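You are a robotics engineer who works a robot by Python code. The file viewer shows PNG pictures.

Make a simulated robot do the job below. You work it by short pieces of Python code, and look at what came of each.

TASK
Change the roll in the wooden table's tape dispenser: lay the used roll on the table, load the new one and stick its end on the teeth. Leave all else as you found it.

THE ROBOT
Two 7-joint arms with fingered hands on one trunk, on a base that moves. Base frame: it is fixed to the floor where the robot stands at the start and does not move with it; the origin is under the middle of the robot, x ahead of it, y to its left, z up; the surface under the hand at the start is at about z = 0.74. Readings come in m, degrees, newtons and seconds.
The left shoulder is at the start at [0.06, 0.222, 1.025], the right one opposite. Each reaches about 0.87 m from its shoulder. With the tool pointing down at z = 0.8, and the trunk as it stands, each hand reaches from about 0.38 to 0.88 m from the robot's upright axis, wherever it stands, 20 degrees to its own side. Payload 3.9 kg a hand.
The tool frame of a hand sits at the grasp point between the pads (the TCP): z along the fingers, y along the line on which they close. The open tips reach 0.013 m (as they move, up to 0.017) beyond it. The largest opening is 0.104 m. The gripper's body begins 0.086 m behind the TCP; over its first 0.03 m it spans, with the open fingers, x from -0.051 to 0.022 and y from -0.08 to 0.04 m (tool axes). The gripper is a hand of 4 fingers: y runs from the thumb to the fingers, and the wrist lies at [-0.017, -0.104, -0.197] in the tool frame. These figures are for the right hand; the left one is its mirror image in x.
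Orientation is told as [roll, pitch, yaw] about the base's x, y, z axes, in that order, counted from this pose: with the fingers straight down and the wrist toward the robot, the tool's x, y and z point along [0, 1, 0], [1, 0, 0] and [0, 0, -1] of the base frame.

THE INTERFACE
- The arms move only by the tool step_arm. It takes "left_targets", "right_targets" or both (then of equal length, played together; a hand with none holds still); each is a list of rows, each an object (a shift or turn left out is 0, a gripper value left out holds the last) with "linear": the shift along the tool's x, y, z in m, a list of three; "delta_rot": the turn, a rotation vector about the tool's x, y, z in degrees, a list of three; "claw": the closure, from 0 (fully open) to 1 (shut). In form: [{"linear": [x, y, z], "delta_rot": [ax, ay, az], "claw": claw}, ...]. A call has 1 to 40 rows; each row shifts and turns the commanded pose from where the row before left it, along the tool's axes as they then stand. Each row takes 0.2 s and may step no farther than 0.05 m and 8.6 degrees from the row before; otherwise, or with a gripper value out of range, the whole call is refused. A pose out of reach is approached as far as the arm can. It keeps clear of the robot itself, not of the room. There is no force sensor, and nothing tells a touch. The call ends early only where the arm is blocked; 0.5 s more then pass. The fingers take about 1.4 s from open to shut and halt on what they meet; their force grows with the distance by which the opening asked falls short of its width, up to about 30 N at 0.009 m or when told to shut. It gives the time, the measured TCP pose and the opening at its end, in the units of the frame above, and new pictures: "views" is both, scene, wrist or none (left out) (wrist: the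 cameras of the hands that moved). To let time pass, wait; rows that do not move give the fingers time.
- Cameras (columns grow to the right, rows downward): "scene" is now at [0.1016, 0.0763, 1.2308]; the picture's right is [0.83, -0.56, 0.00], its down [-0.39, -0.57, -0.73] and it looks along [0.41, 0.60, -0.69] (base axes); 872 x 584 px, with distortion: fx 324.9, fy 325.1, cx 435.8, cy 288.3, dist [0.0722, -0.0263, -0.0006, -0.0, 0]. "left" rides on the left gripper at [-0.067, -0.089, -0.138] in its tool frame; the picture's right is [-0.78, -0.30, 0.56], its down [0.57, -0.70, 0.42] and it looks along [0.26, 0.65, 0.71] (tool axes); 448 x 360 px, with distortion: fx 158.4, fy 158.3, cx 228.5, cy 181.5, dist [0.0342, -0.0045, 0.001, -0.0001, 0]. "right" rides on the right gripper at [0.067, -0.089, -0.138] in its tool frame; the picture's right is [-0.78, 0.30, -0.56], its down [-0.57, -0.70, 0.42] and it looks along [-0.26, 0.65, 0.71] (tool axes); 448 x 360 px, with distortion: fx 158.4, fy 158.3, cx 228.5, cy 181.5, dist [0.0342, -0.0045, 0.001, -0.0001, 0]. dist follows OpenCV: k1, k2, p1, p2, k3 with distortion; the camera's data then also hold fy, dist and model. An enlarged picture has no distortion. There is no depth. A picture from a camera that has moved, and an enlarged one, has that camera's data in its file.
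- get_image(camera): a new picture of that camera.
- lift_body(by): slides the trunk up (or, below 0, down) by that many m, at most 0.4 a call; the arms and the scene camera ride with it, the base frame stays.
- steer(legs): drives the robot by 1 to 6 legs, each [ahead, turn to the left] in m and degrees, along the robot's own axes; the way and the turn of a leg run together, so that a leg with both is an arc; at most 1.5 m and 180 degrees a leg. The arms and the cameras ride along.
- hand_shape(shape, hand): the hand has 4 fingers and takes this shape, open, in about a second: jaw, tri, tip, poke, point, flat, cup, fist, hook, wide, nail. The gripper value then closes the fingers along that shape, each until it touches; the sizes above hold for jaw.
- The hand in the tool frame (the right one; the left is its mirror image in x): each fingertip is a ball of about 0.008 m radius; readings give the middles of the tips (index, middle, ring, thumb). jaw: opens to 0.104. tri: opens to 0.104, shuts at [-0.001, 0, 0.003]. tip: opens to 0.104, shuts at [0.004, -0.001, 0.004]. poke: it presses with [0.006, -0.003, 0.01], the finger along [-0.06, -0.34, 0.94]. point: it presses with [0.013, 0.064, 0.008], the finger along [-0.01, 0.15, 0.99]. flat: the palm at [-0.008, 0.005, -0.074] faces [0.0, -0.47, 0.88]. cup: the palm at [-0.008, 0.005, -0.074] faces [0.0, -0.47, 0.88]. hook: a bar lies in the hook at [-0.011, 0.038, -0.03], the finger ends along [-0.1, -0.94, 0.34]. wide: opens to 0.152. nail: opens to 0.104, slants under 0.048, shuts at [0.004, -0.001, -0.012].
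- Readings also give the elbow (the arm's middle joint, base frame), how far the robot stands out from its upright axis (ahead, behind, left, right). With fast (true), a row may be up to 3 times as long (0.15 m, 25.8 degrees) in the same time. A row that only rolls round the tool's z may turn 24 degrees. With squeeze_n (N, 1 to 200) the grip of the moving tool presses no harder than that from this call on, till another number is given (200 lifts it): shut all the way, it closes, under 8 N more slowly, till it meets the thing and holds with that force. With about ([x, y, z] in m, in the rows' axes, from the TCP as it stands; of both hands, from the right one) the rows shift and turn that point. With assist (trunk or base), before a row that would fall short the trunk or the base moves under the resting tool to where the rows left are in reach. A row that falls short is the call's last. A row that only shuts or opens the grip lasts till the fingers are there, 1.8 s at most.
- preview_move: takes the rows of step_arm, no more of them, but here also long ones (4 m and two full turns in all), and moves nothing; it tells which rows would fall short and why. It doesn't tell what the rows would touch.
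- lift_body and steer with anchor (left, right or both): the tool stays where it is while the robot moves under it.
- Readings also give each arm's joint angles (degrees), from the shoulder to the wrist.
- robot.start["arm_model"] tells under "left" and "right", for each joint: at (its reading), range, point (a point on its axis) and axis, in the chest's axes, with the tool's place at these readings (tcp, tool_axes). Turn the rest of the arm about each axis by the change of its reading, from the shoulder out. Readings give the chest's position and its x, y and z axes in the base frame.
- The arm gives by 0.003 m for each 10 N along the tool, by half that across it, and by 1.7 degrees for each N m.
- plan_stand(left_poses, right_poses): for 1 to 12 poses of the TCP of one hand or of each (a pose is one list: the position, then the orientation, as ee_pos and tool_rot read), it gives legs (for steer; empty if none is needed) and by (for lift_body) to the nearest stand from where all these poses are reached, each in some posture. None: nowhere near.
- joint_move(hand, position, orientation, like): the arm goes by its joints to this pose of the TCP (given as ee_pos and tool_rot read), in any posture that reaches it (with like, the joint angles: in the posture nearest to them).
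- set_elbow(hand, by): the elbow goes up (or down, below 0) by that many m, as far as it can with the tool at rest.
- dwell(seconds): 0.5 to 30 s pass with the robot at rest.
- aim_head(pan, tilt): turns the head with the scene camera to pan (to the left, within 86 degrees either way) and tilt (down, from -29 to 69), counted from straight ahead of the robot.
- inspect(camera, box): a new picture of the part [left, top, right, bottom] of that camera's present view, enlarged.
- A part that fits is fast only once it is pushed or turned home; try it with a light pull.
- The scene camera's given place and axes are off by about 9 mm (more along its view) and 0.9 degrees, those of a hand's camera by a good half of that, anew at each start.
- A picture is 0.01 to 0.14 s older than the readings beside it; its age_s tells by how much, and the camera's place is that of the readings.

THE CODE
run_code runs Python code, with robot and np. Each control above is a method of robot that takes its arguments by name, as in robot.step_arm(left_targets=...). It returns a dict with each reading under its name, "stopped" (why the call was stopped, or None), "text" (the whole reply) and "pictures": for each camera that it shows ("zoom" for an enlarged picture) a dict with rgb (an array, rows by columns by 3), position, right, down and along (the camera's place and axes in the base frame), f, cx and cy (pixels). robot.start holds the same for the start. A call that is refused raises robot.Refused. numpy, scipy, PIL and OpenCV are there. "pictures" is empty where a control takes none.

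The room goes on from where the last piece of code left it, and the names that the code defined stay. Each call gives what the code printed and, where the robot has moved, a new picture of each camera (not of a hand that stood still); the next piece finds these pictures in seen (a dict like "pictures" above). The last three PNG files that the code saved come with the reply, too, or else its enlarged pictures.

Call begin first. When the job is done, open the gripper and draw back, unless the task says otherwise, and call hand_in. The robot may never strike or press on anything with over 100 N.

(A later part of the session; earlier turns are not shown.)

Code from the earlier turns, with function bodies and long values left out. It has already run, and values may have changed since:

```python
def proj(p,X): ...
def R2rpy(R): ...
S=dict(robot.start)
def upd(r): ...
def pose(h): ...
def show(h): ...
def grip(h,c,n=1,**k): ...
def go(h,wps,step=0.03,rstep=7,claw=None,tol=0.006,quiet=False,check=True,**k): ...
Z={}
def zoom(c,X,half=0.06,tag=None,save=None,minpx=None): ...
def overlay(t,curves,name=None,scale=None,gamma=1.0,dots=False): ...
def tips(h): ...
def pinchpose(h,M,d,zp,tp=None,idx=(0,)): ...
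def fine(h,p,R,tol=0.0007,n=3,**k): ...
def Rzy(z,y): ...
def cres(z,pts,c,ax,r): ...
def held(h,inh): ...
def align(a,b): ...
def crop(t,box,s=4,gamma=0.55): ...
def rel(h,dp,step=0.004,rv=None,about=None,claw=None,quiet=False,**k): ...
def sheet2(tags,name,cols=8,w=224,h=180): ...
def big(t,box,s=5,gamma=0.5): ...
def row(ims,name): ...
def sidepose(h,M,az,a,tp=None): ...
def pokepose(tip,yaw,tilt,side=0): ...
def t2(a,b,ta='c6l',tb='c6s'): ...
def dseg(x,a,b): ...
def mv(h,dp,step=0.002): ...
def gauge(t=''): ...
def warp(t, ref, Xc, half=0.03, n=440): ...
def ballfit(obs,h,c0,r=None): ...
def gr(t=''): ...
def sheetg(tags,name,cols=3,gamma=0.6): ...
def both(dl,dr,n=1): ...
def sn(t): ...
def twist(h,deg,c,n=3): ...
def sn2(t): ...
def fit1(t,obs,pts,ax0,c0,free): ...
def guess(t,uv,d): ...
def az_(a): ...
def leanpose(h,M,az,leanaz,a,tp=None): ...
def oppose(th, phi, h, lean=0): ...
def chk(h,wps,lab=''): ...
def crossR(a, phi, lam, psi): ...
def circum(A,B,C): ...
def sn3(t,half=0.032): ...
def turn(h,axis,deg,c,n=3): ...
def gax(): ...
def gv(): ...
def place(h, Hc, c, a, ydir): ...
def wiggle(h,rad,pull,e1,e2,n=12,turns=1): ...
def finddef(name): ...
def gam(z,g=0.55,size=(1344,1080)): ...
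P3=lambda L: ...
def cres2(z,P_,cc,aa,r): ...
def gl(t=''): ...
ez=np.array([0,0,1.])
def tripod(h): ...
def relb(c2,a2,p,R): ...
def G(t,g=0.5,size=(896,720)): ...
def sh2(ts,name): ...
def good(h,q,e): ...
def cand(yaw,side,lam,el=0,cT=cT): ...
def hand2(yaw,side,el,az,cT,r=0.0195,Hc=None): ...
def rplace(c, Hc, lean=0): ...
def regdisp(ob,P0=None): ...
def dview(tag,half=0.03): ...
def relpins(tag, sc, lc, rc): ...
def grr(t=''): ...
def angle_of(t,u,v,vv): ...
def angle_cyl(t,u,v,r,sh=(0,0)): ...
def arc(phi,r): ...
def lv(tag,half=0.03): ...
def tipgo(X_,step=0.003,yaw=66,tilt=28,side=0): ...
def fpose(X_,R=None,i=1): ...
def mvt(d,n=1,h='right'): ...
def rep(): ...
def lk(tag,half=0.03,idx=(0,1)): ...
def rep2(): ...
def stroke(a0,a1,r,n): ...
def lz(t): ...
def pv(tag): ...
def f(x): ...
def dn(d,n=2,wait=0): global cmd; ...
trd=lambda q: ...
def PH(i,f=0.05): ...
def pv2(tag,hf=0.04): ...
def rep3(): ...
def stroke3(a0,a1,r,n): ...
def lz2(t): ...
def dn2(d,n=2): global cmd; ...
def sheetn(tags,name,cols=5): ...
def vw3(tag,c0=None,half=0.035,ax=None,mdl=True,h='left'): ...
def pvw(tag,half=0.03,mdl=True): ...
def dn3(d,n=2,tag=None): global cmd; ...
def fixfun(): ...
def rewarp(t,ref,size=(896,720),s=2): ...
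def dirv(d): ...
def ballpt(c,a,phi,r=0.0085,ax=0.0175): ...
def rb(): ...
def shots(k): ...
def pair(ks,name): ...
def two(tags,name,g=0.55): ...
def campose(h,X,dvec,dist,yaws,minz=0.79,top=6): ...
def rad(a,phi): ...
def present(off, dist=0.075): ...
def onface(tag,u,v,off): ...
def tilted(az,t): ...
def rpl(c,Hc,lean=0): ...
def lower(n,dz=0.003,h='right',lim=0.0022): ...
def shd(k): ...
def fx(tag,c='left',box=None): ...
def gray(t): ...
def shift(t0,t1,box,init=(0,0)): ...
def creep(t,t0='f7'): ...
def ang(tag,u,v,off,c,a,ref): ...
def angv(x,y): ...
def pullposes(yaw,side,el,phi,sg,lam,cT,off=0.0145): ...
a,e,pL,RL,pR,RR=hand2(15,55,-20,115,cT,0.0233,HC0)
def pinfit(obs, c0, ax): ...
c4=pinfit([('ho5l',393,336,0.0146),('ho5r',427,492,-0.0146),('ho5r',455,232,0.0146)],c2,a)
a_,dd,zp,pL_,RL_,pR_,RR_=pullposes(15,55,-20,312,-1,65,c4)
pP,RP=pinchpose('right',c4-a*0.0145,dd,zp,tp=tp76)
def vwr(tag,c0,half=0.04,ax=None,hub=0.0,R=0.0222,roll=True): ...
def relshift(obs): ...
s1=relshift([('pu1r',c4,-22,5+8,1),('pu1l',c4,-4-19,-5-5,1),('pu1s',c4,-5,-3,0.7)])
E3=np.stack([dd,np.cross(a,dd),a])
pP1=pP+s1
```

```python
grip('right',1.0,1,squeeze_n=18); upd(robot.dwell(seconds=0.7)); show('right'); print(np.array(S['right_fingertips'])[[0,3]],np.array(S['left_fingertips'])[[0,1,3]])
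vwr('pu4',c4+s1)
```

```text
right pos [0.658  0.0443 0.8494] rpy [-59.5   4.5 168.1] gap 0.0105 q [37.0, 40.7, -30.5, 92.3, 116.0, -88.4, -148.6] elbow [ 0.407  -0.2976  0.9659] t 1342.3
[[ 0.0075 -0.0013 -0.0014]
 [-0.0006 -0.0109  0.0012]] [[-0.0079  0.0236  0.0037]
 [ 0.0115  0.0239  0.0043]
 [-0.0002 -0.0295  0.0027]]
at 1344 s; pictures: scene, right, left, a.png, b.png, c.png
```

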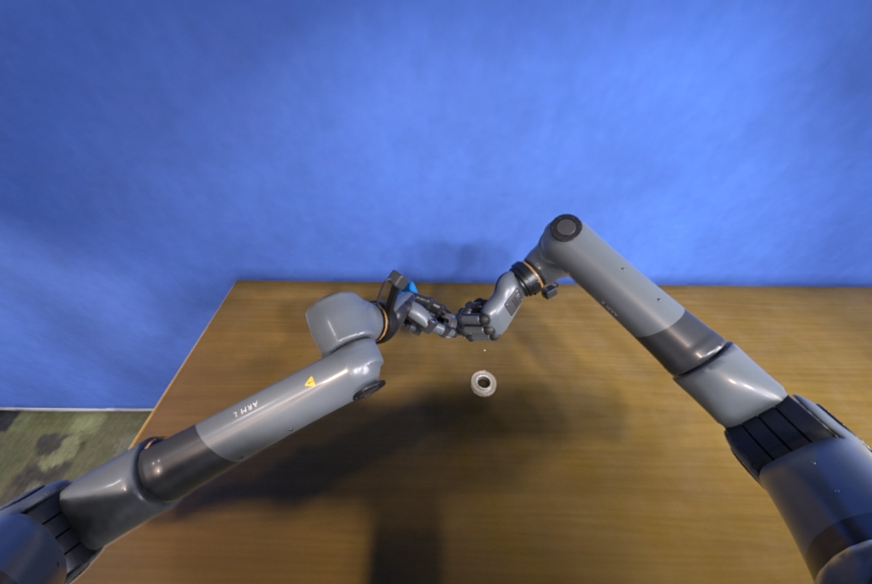

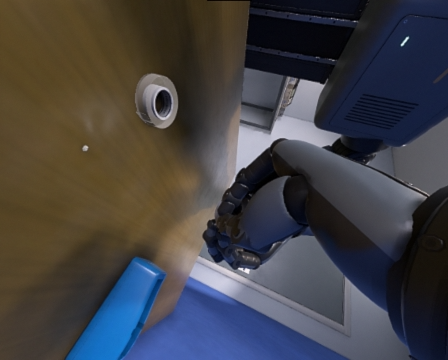

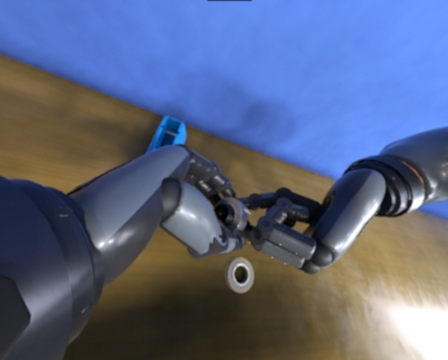

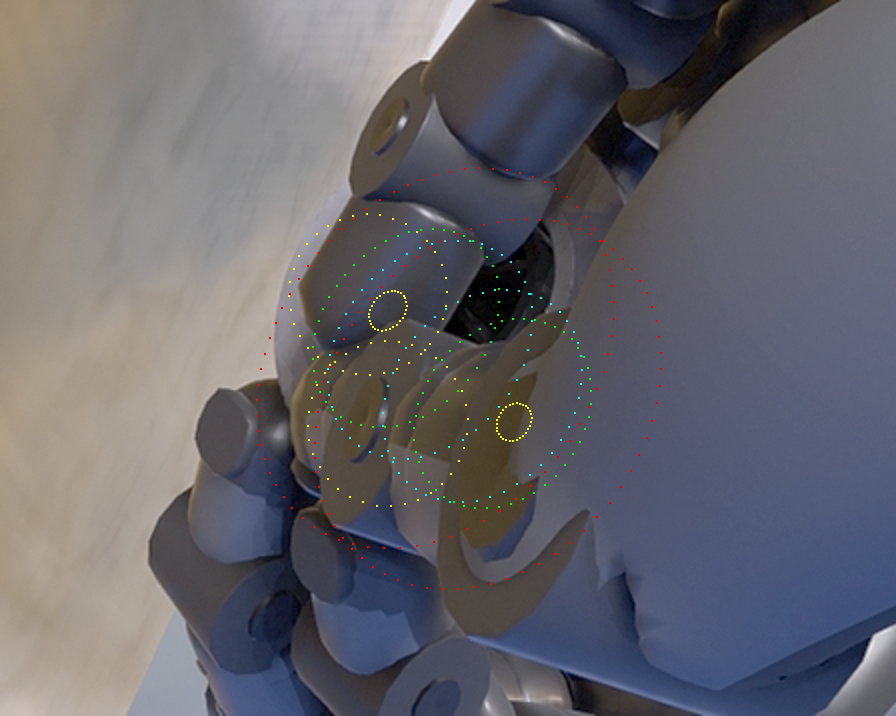

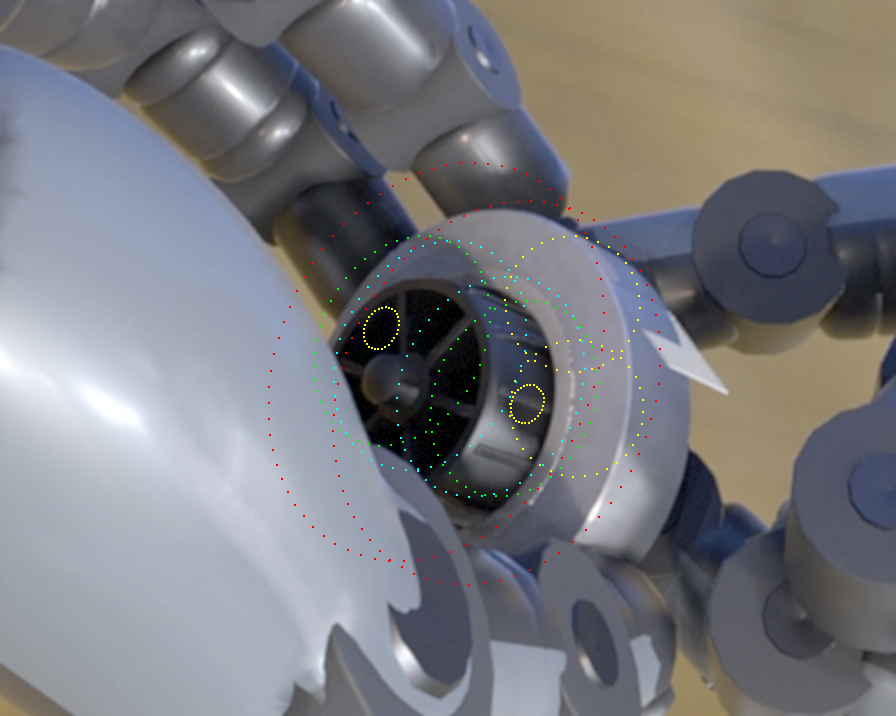

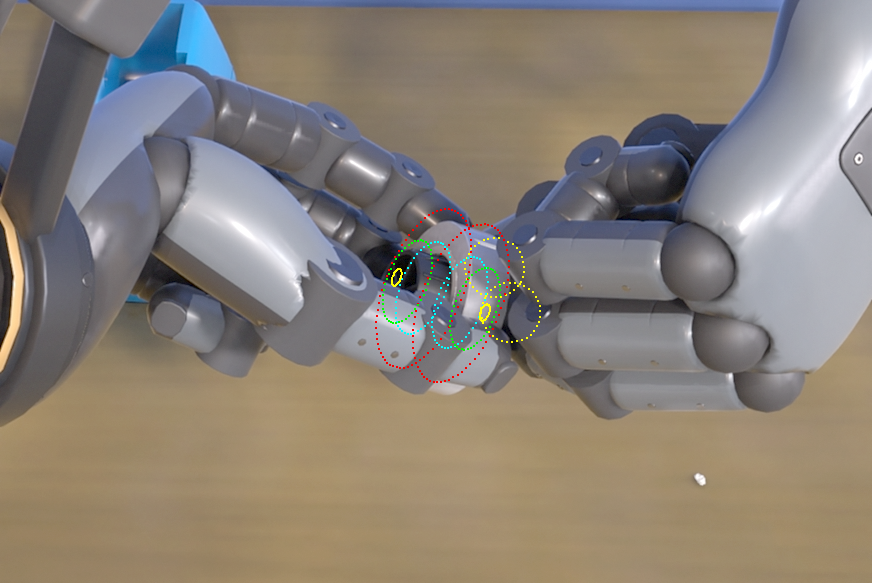

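```python
show('left')
mvt(-a*0.006,2); grip('right',0.72,1); mvt(-a*0.025,3); show('right'); show('left'); print(np.array(S['left_fingertips'])[[0,1,3]])
vwr('pu5',c4+s1)
```

```text
left pos [0.655  0.0585 0.858 ] rpy [-55.1  20.1  14.7] gap 0.0341 q [20.4, 40.9, -46.6, 124.6, 24.7, -54.9, 110.7] elbow [0.3303 0.4693 0.9143] t 1342.3
right pos [0.6568 0.0181 0.8342] rpy [-59.6   4.3 168.5] gap 0.0311 q [34.9, 42.0, -29.5, 90.6, 116.4, -90.5, -152.3] elbow [ 0.3929 -0.3081  0.9636] t 1349.0
left pos [0.6574 0.0594 0.8557] rpy [-54.9  20.1  15.2] gap 0.0333 q [20.6, 40.8, -46.5, 124.2, 24.7, -54.9, 110.7] elbow [0.3315 0.4703 0.9184] t 1349.0
[[-0.0086  0.0241  0.0038]
 [ 0.0105  0.0258  0.0045]
 [ 0.0002 -0.0269  0.0034]]
at 1349 s; pictures: scene, right, a.png, b.png, c.png
```

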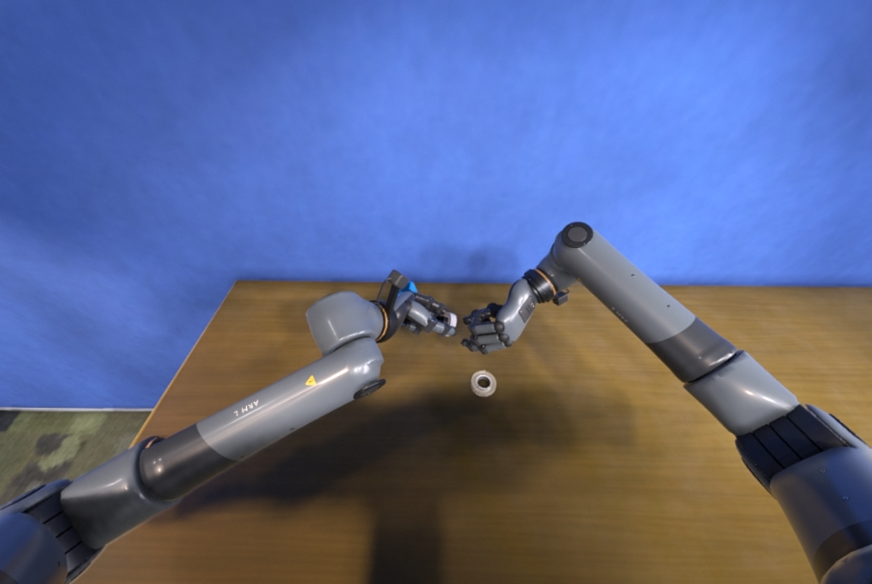

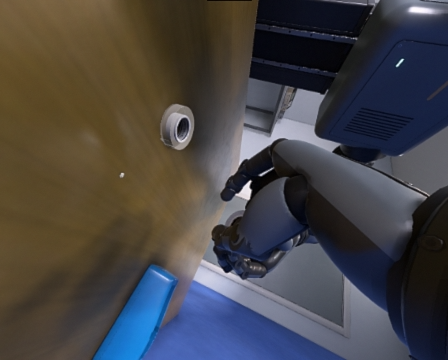

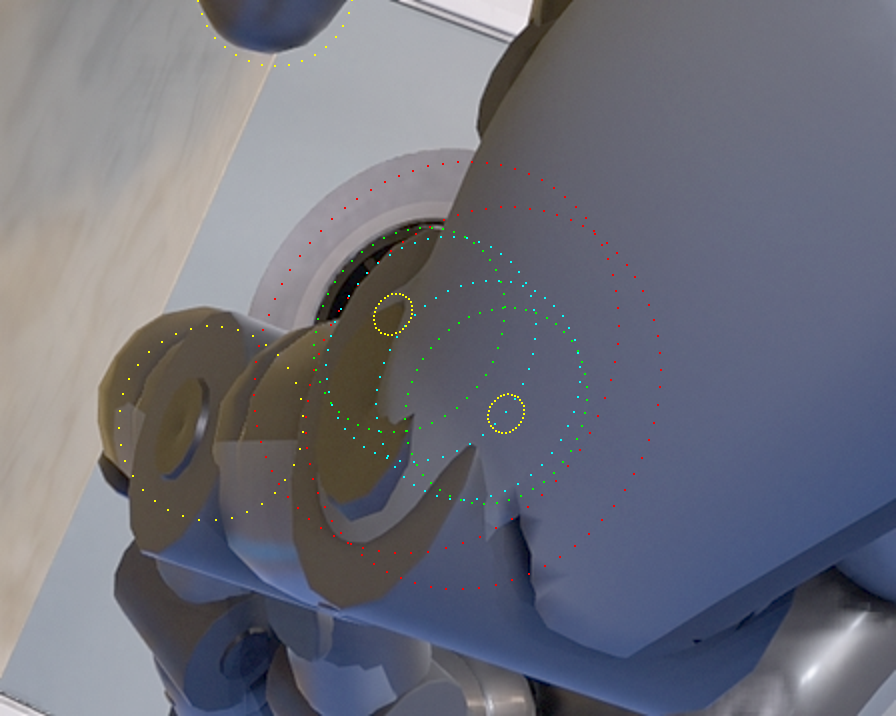

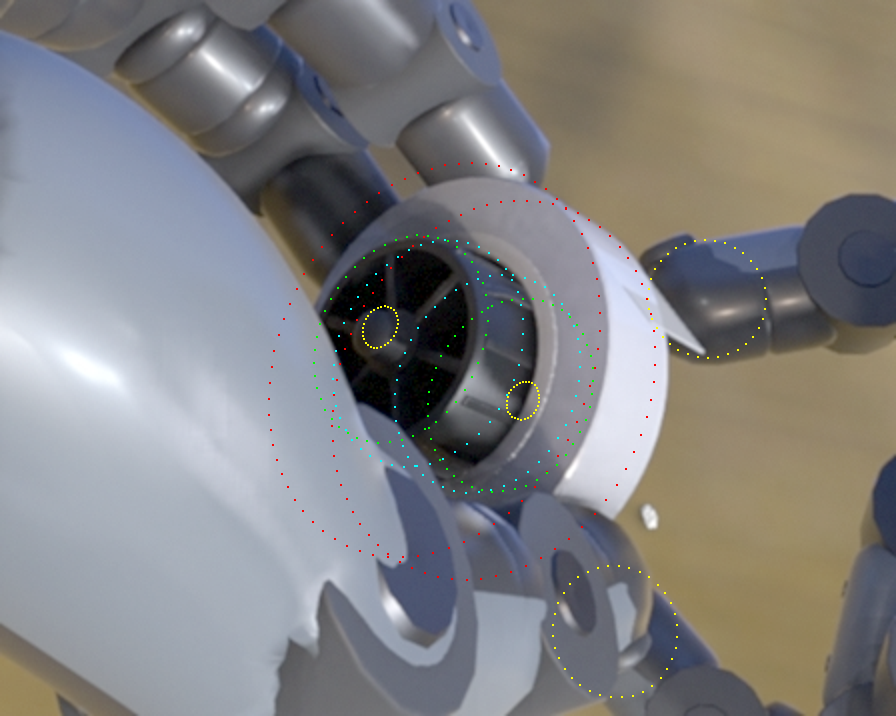

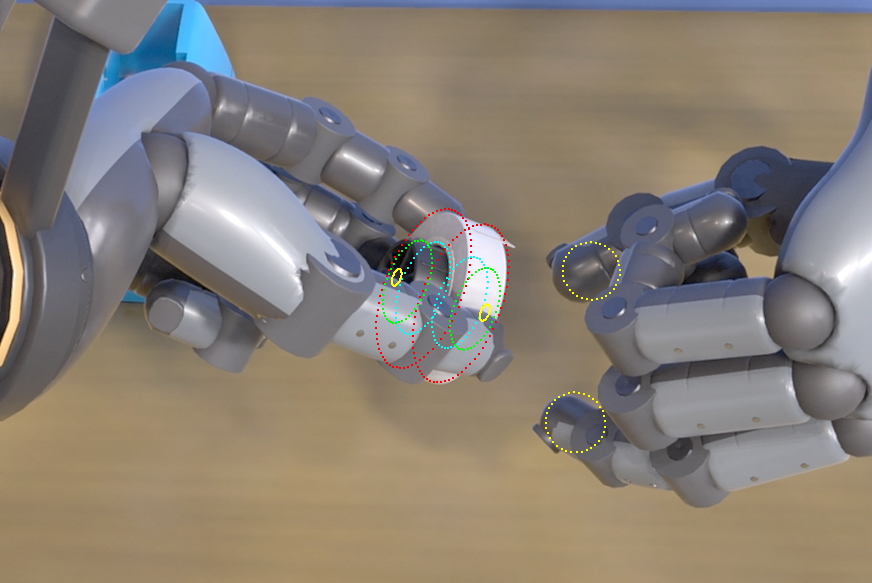

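```python
mvt(-a*0.03+ez*0.03,2)
grip('right',0.42,1,squeeze_n=11); upd(robot.dwell(seconds=0.5)); tp42=np.array(S['right_fingertips']); print(tp42,S['right_finger_gap'])
pl,Rl=pose('left'); c5=pl+Rl@np.array([0.0,-0.002,0.0042]); print(c5)
for az in (95,105,115):
    e_=np.cos(np.radians(az))*Rl[:,1]-np.sin(np.radians(az))*Rl[:,0]; e_-=a*(a@e_); e_/=np.linalg.norm(e_)
    _,Rq=pinchpose('right',c5,a,-e_,tp=tp42); pq=c5+a*0.032-Rq@tp42[0]
    print(az,pq,np.round(R2rpy(Rq)),'thumb',Rl.T@(pq+Rq@tp42[3]-c5),'mid',Rl.T@(pq+Rq@tp42[1]-c5),'ring',Rl.T@(pq+Rq@tp42[2]-c5))
    chk('right',[(pq+e_*0.06-a*0.03,Rq),(pq+e_*0.06,Rq),(pq,Rq)])
```

```text
[[ 0.0103  0.0361  0.0038]
 [-0.01   -0.0034 -0.0456]
 [-0.0302 -0.0073 -0.0537]
 [ 0.0003 -0.0398  0.002 ]] 0.0584
[0.6557 0.0554 0.8541]
95 [0.662  0.0507 0.8521] [ 24. -31.  83.] thumb [-0.     -0.0001  0.0446] mid [-0.0495  0.0107  0.011 ] ring [-0.0591  0.0294  0.0177]
 right [ 44.  45. -41.  84. 130. -69. -57.] err 0.0 elb [ 0.43 -0.3   0.99] maxflex 89.0 min|q6| 69.0
105 [0.6617 0.0501 0.853 ] [ 14. -32.  82.] thumb [-0.     -0.0001  0.0446] mid [-0.0506  0.0019  0.0109] ring [-0.0634  0.0187  0.0177]
 right [ 39.  50. -40.  95. 126. -59. -59.] err 0.0 elb [ 0.4  -0.33  0.99] maxflex 96.0 min|q6| 59.0
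115 [0.6613 0.0496 0.8538] [  4. -34.  83.] thumb [-0.     -0.0001  0.0446] mid [-0.0502 -0.0069  0.0109] ring [-0.0657  0.0074  0.0176]
 right [ 34.  54. -39. 104. 121. -48. -60.] err 0.0 elb [ 0.38 -0.35  0.99] maxflex 108.0 min|q6| 48.0
at 1351 s; pictures: scene, right
```

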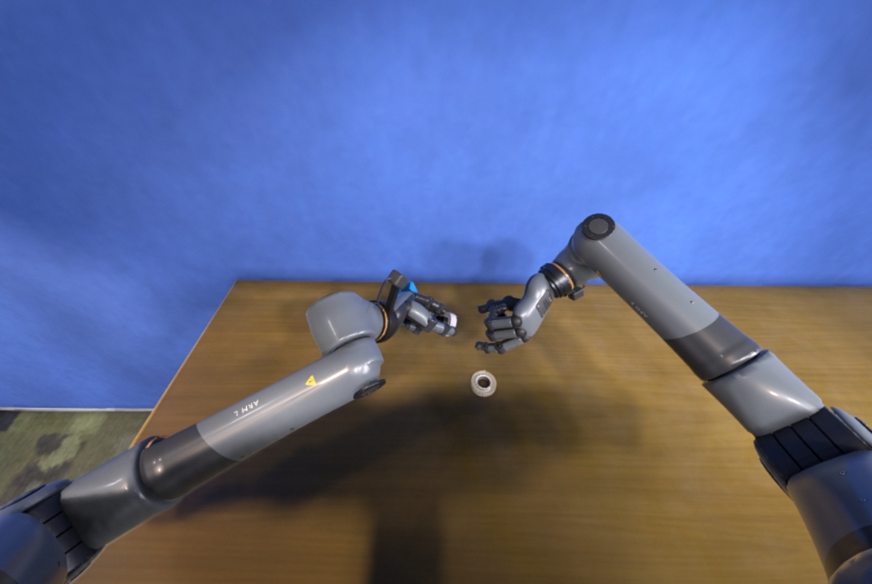

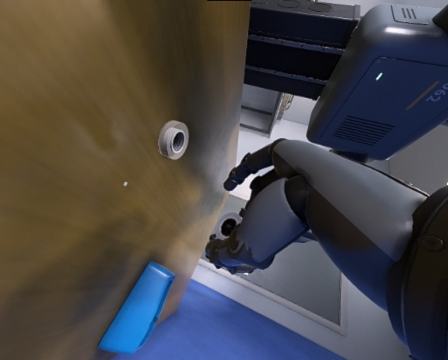

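```python
az=105
e_=np.cos(np.radians(az))*Rl[:,1]-np.sin(np.radians(az))*Rl[:,0]; e_-=a*(a@e_); e_/=np.linalg.norm(e_)
_,Rq=pinchpose('right',c5,a,-e_,tp=tp42); pq=c5+a*0.032-Rq@tp42[0]
go('right',[(pq+e_*0.07-a*0.05,Rq),(pq+e_*0.07,Rq)],step=0.02,rstep=7)
fine('right',pq+e_*0.035,Rq,step=0.01)
vwr('ps1',c5,half=0.05,hub=0.004)
```

```text
right pos [0.6732 0.0114 0.91  ] rpy [ 13.9 -32.3  83.1] gap 0.0584 q [41.4, 55.0, -34.9, 95.1, 130.8, -64.5, -56.2] elbow [ 0.3993 -0.3447  1.021 ] t 1355.4
right pos [0.6681 0.0307 0.8825] rpy [ 14.4 -32.6  82. ] gap 0.0584 q [40.3, 53.0, -37.7, 95.5, 129.2, -60.7, -57.3] elbow [ 0.4019 -0.3368  1.0098] t 1357.7
at 1358 s; pictures: scene, right, a.png, b.png, c.png
```

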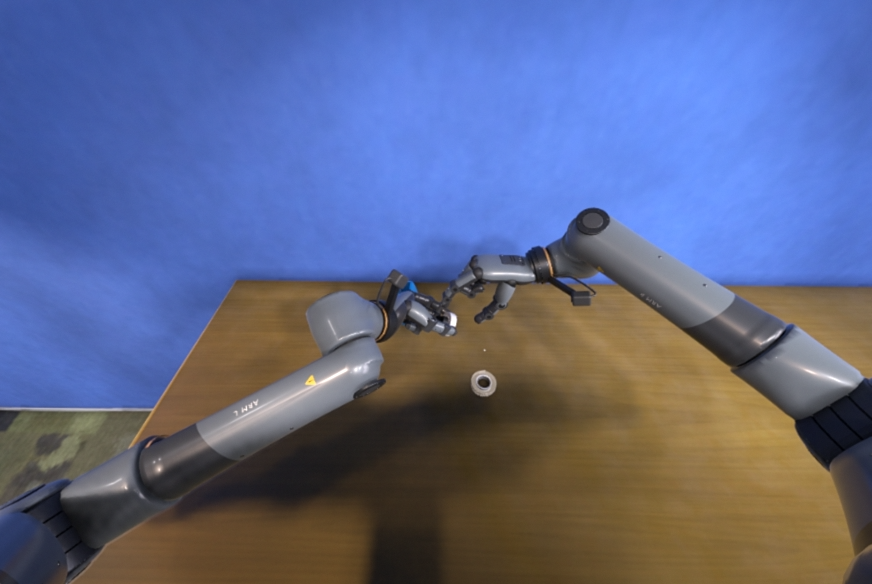

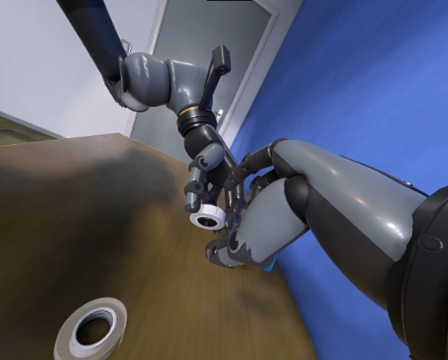

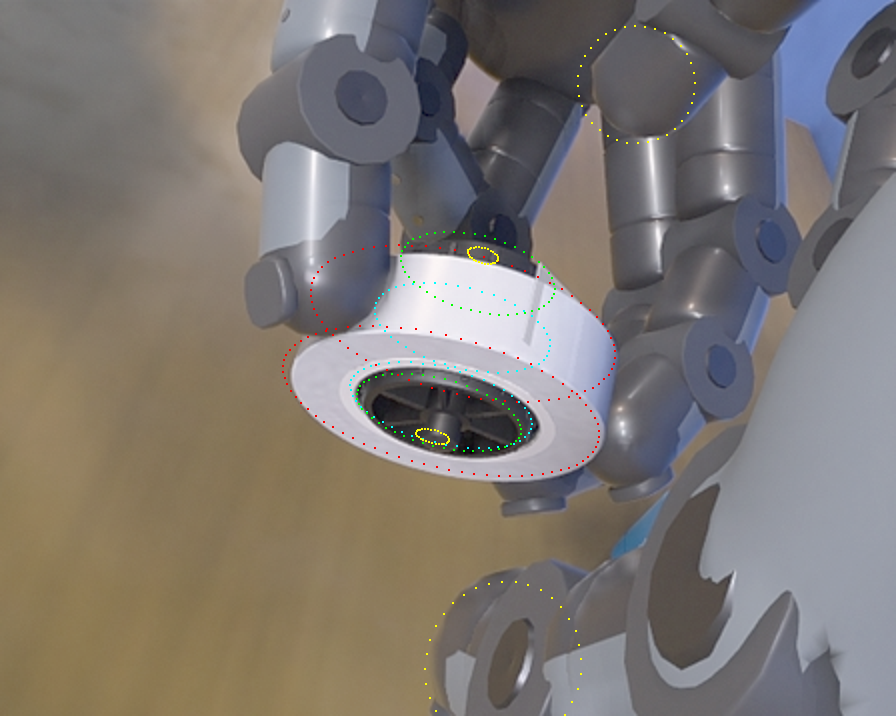

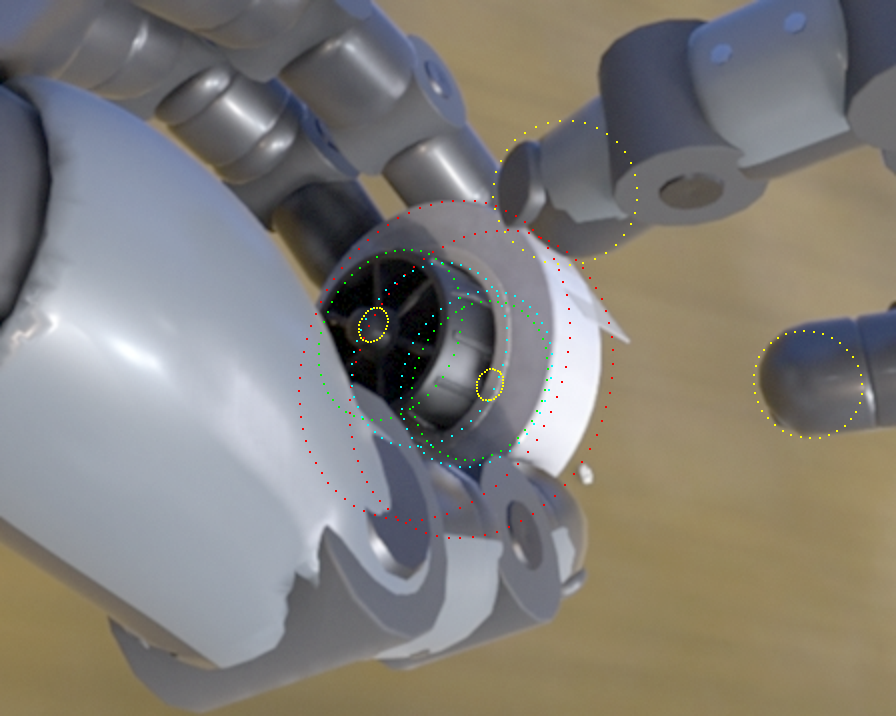

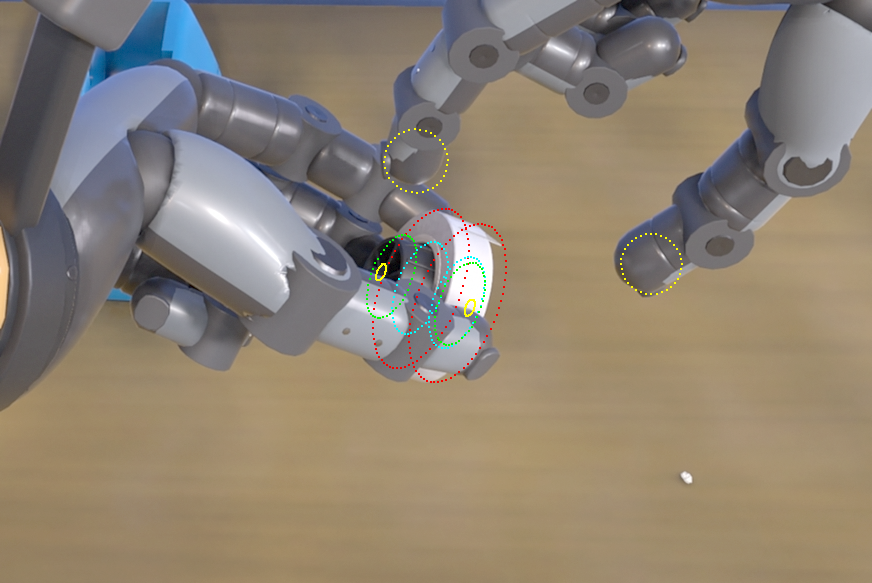

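```python
mvt(-e_*0.02,3); print(np.array(S['right_fingertips'])[[0,1,3]]); show('left')
mvt(-e_*0.015,3); print(np.array(S['right_fingertips'])[[0,1,3]]); show('left'); show('right')
print(Rl.T@(tips('right')[0]-c5))
vwr('ps2',c5,half=0.05,hub=0.0045)
```

```text
[[ 0.0103  0.0361  0.0038]
 [-0.01   -0.0034 -0.0456]
 [ 0.0003 -0.0398  0.002 ]]
left pos [0.6575 0.0594 0.8557] rpy [-54.9  20.1  15.2] gap 0.0333 q [20.6, 40.8, -46.5, 124.3, 24.7, -55.0, 110.8] elbow [0.3298 0.4692 0.9141] t 1358.5
[[ 0.0103  0.0361  0.0038]
 [-0.01   -0.0034 -0.0456]
 [ 0.0003 -0.0398  0.002 ]]
left pos [0.6574 0.0595 0.8557] rpy [-54.9  20.1  15.2] gap 0.0333 q [20.6, 40.8, -46.5, 124.3, 24.7, -55.0, 110.8] elbow [0.3298 0.4692 0.9141] t 1359.6
right pos [0.6636 0.0483 0.8553] rpy [ 14.3 -32.6  82. ] gap 0.0584 q [39.1, 49.9, -39.7, 94.8, 126.6, -58.6, -58.6] elbow [ 0.4001 -0.3274  0.9948] t 1359.6
[-0.0036  0.0007 -0.0317]
at 1360 s; pictures: scene, right, a.png, b.png, c.png
```

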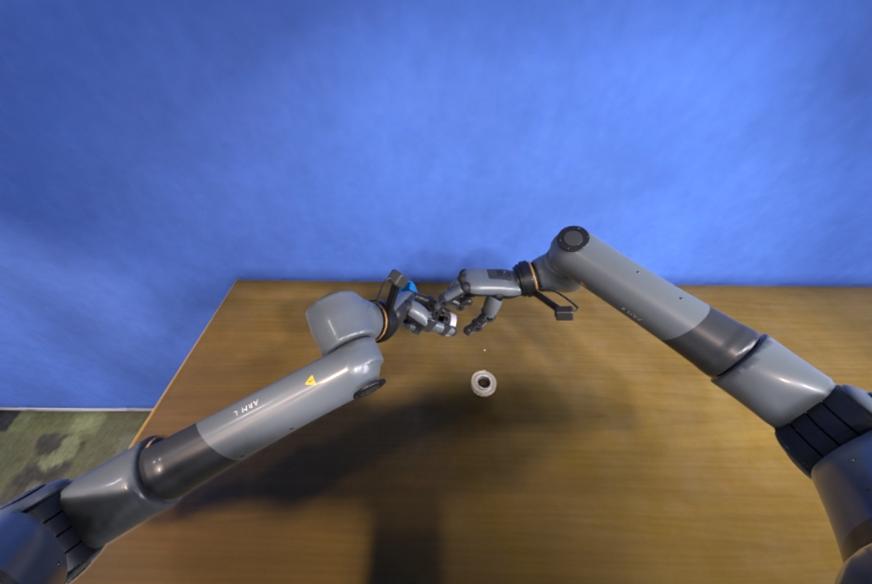

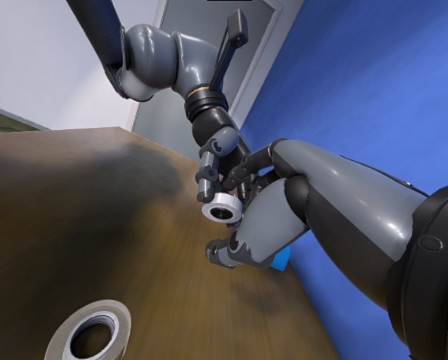

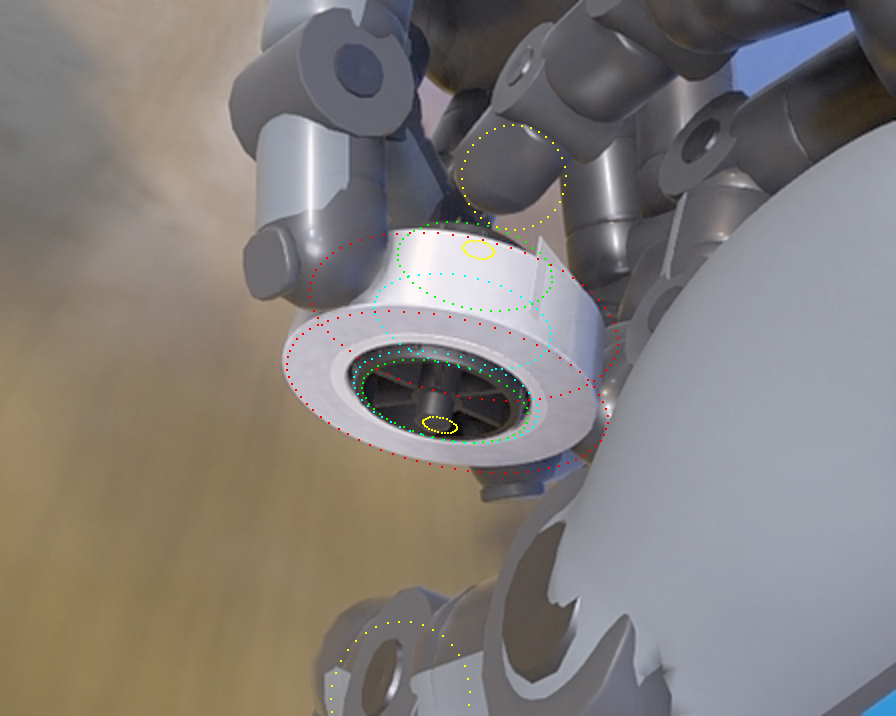

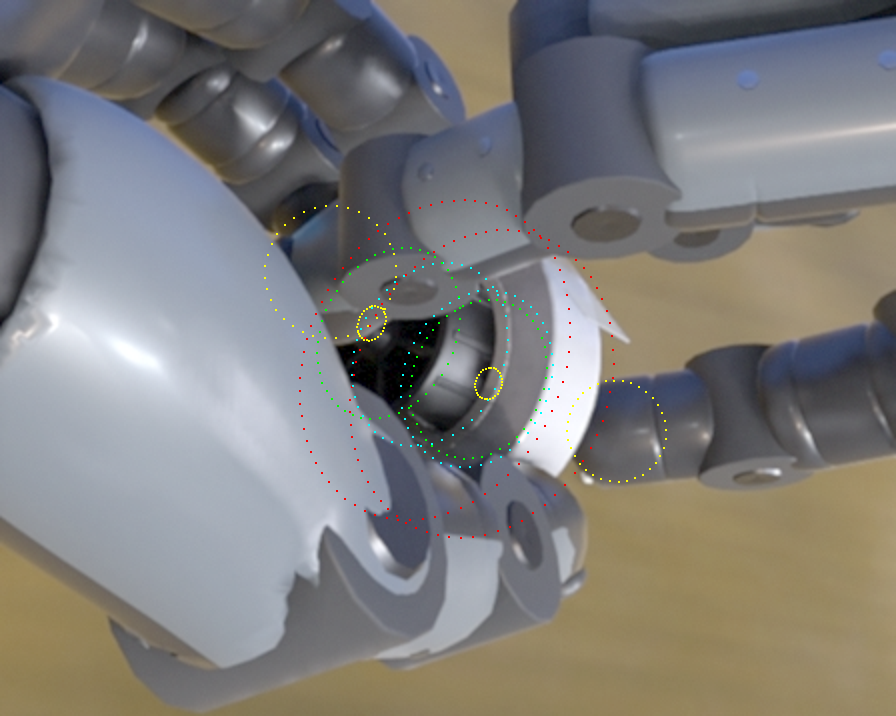

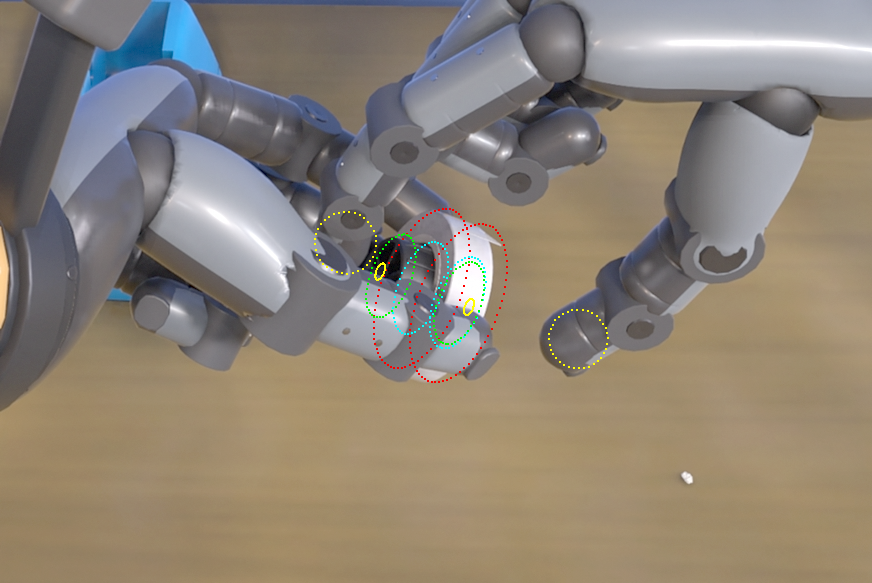

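```python
mvt(-e_*0.0015,1)
tg=[]
for i in range(4):
    mvt(-a*0.003,2); pl_,Rl_=pose('left')
    print(i,(Rl.T@(tips('right')[0]-c5)*1e3).round(1),np.array(S['right_fingertips'])[0],'L',(Rl.T@(pl_-pl)*1e3).round(1))
    zoom('right',c5,0.04,'pq%d'%i); tg.append('pq%d'%i)
two(tg,'a.png',0.55); zoom('left',c5,0.04,'pql'); overlay('pql',[],'b.png',gamma=0.55)
```

```text
0 [ -2.    0.4 -29.7] [0.0103 0.0361 0.0038] L [-0.  -0.1  0.1]
1 [ -0.7   1.  -25.7] [0.0103 0.0361 0.0038] L [0. 0. 0.]
2 [ -0.4   0.7 -25.9] [0.01   0.0382 0.0041] L [ 0.1 -0.1  0.3]
3 [  0.1   2.3 -19.9] [0.0097 0.0369 0.0049] L [-0.1 -0.   0.2]
at 1363 s; pictures: scene, right, a.png, b.png
```

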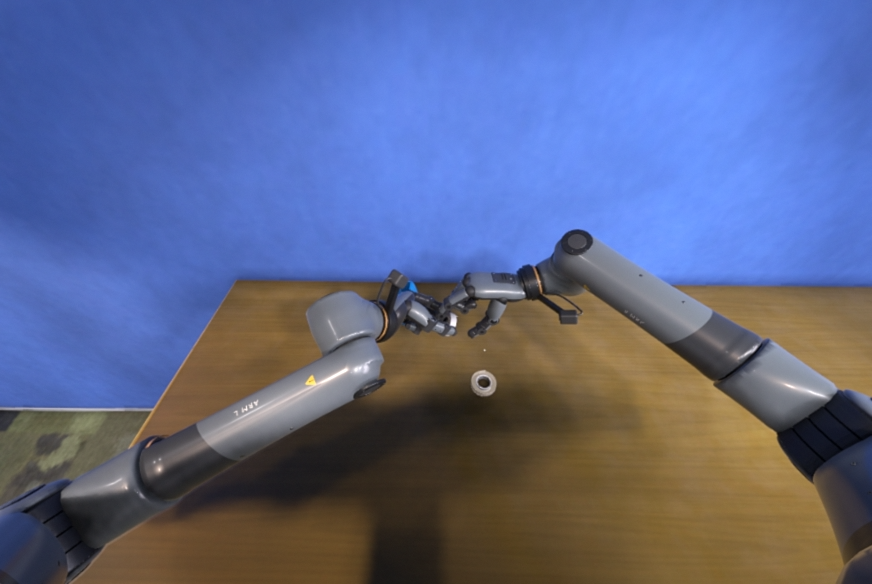

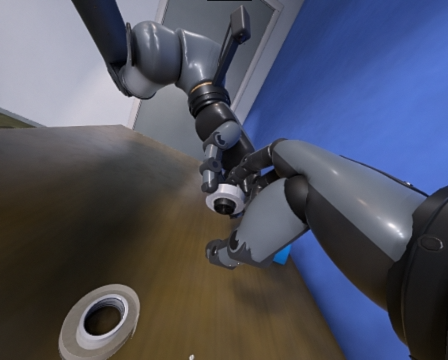

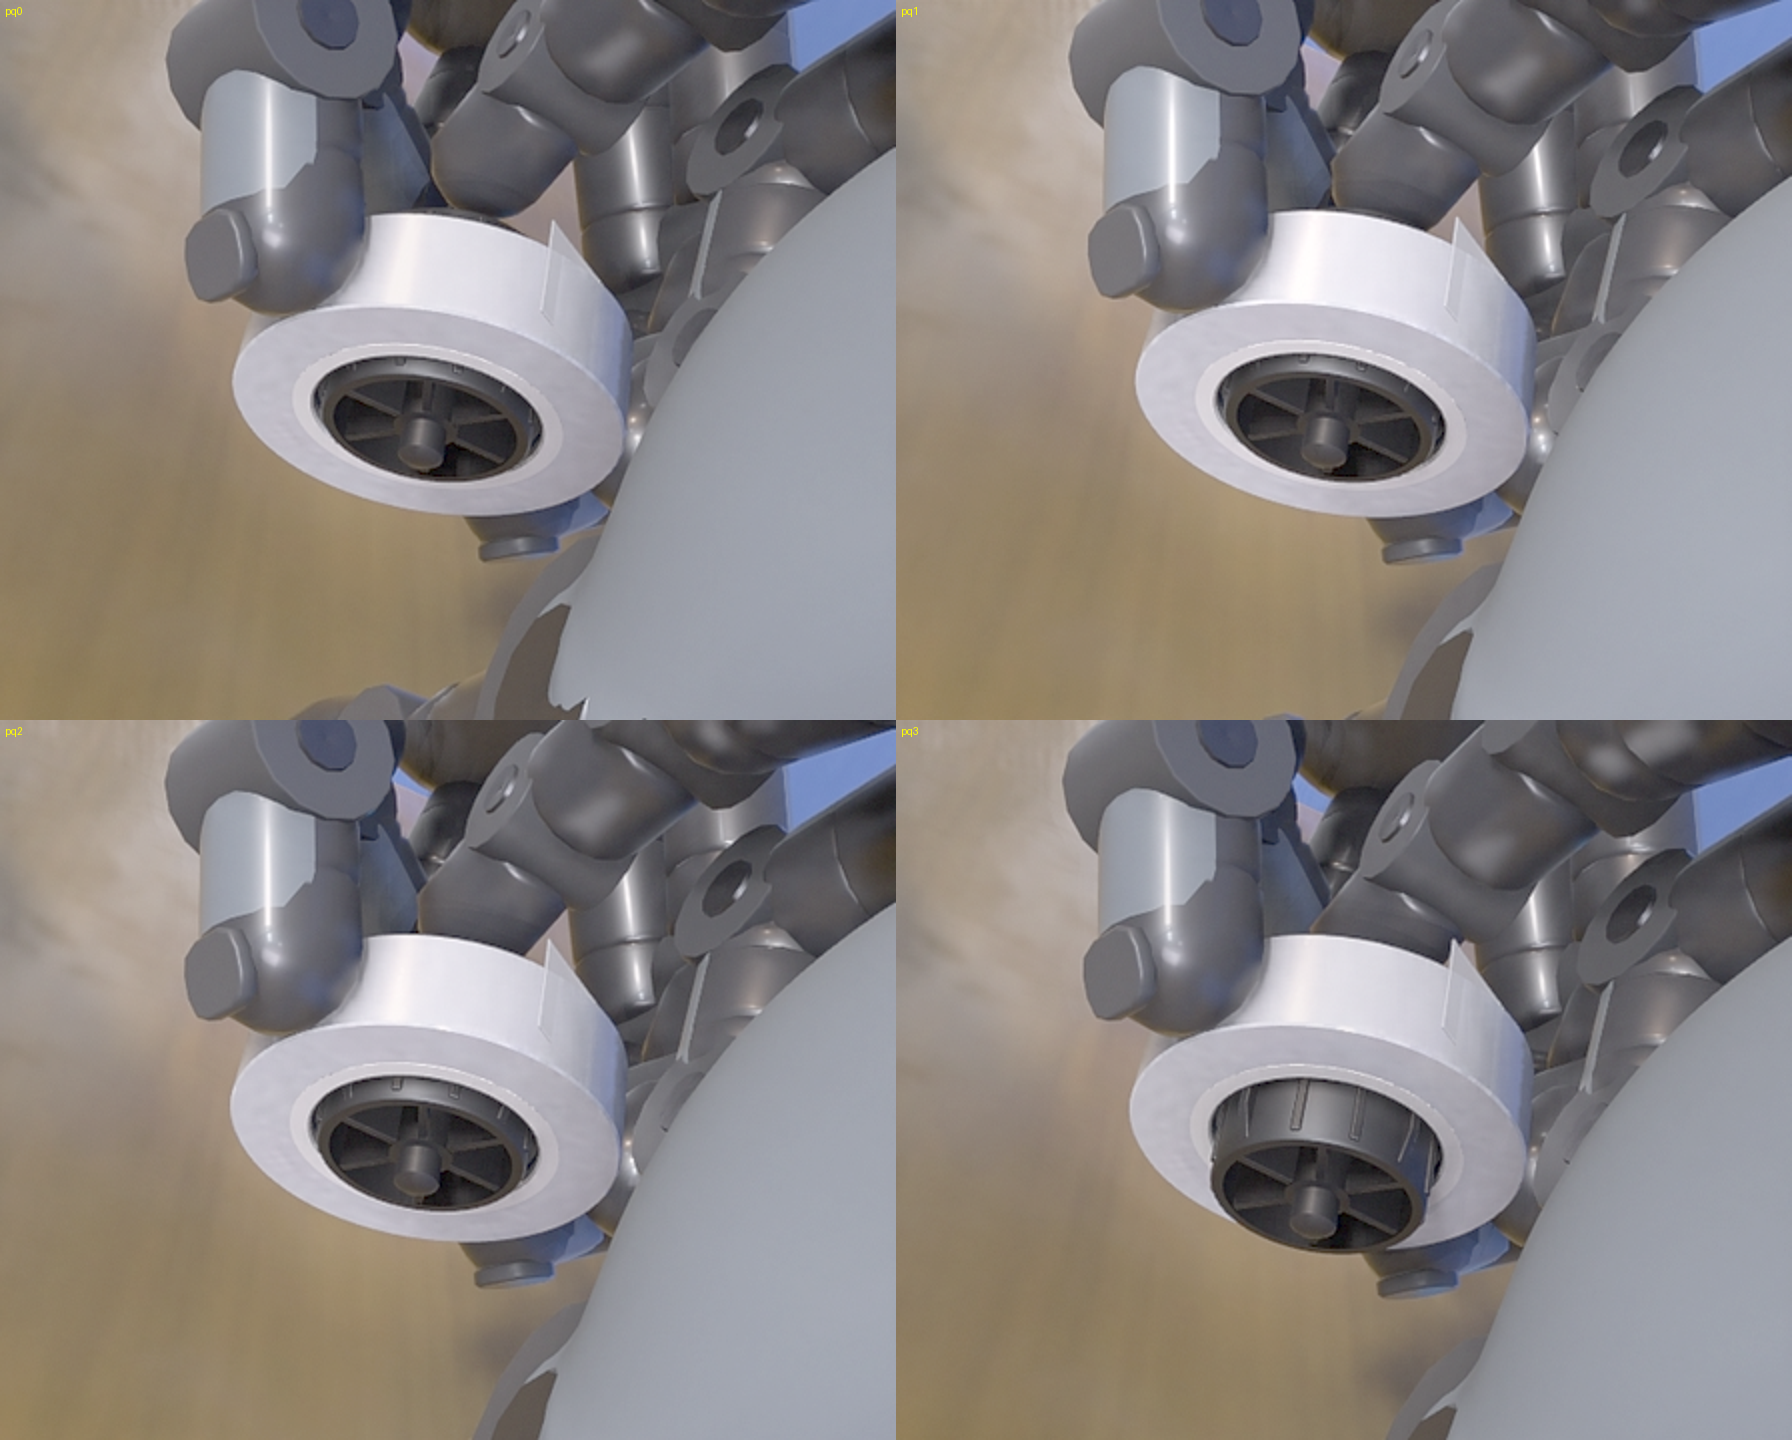

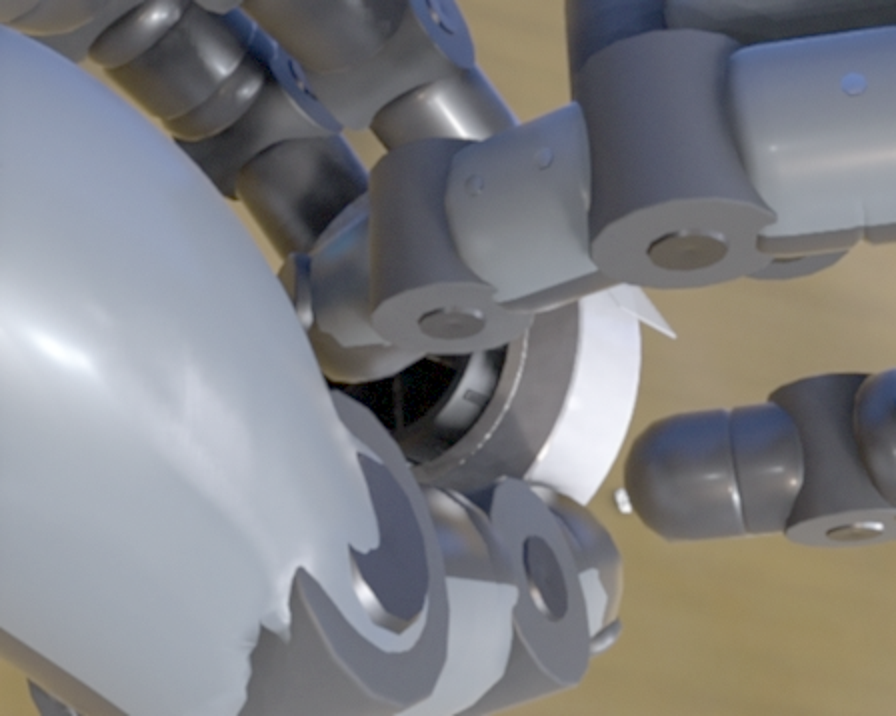

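```python
tg=[]
for i in range(4):
    mvt(-a*0.0015,2); pl_,Rl_=pose('left')
    print(i,(Rl.T@(tips('right')[0]-c5)*1e3).round(1),np.array(S['right_fingertips'])[0],'L',(Rl.T@(pl_-pl)*1e3).round(1))
    zoom('right',c5,0.04,'pq%d'%i); tg.append('pq%d'%i)
two(tg,'a.png',0.55); zoom('left',c5,0.04,'pql'); overlay('pql',[],'b.png',gamma=0.55)
```

```text
0 [ -0.1   2.  -18.9] [0.0097 0.0369 0.0049] L [ 0.  -0.1  0.2]
1 [  0.4   1.5 -17.7] [0.0104 0.0373 0.0043] L [0.1 0.1 0.2]
2 [ -1.8   1.  -15.7] [0.0095 0.0373 0.0042] L [-0.1 -0.   0.3]
3 [  1.    1.2 -14.6] [0.0103 0.0366 0.0046] L [-0.1 -0.1  0.2]
at 1366 s; pictures: scene, right, a.png, b.png
```

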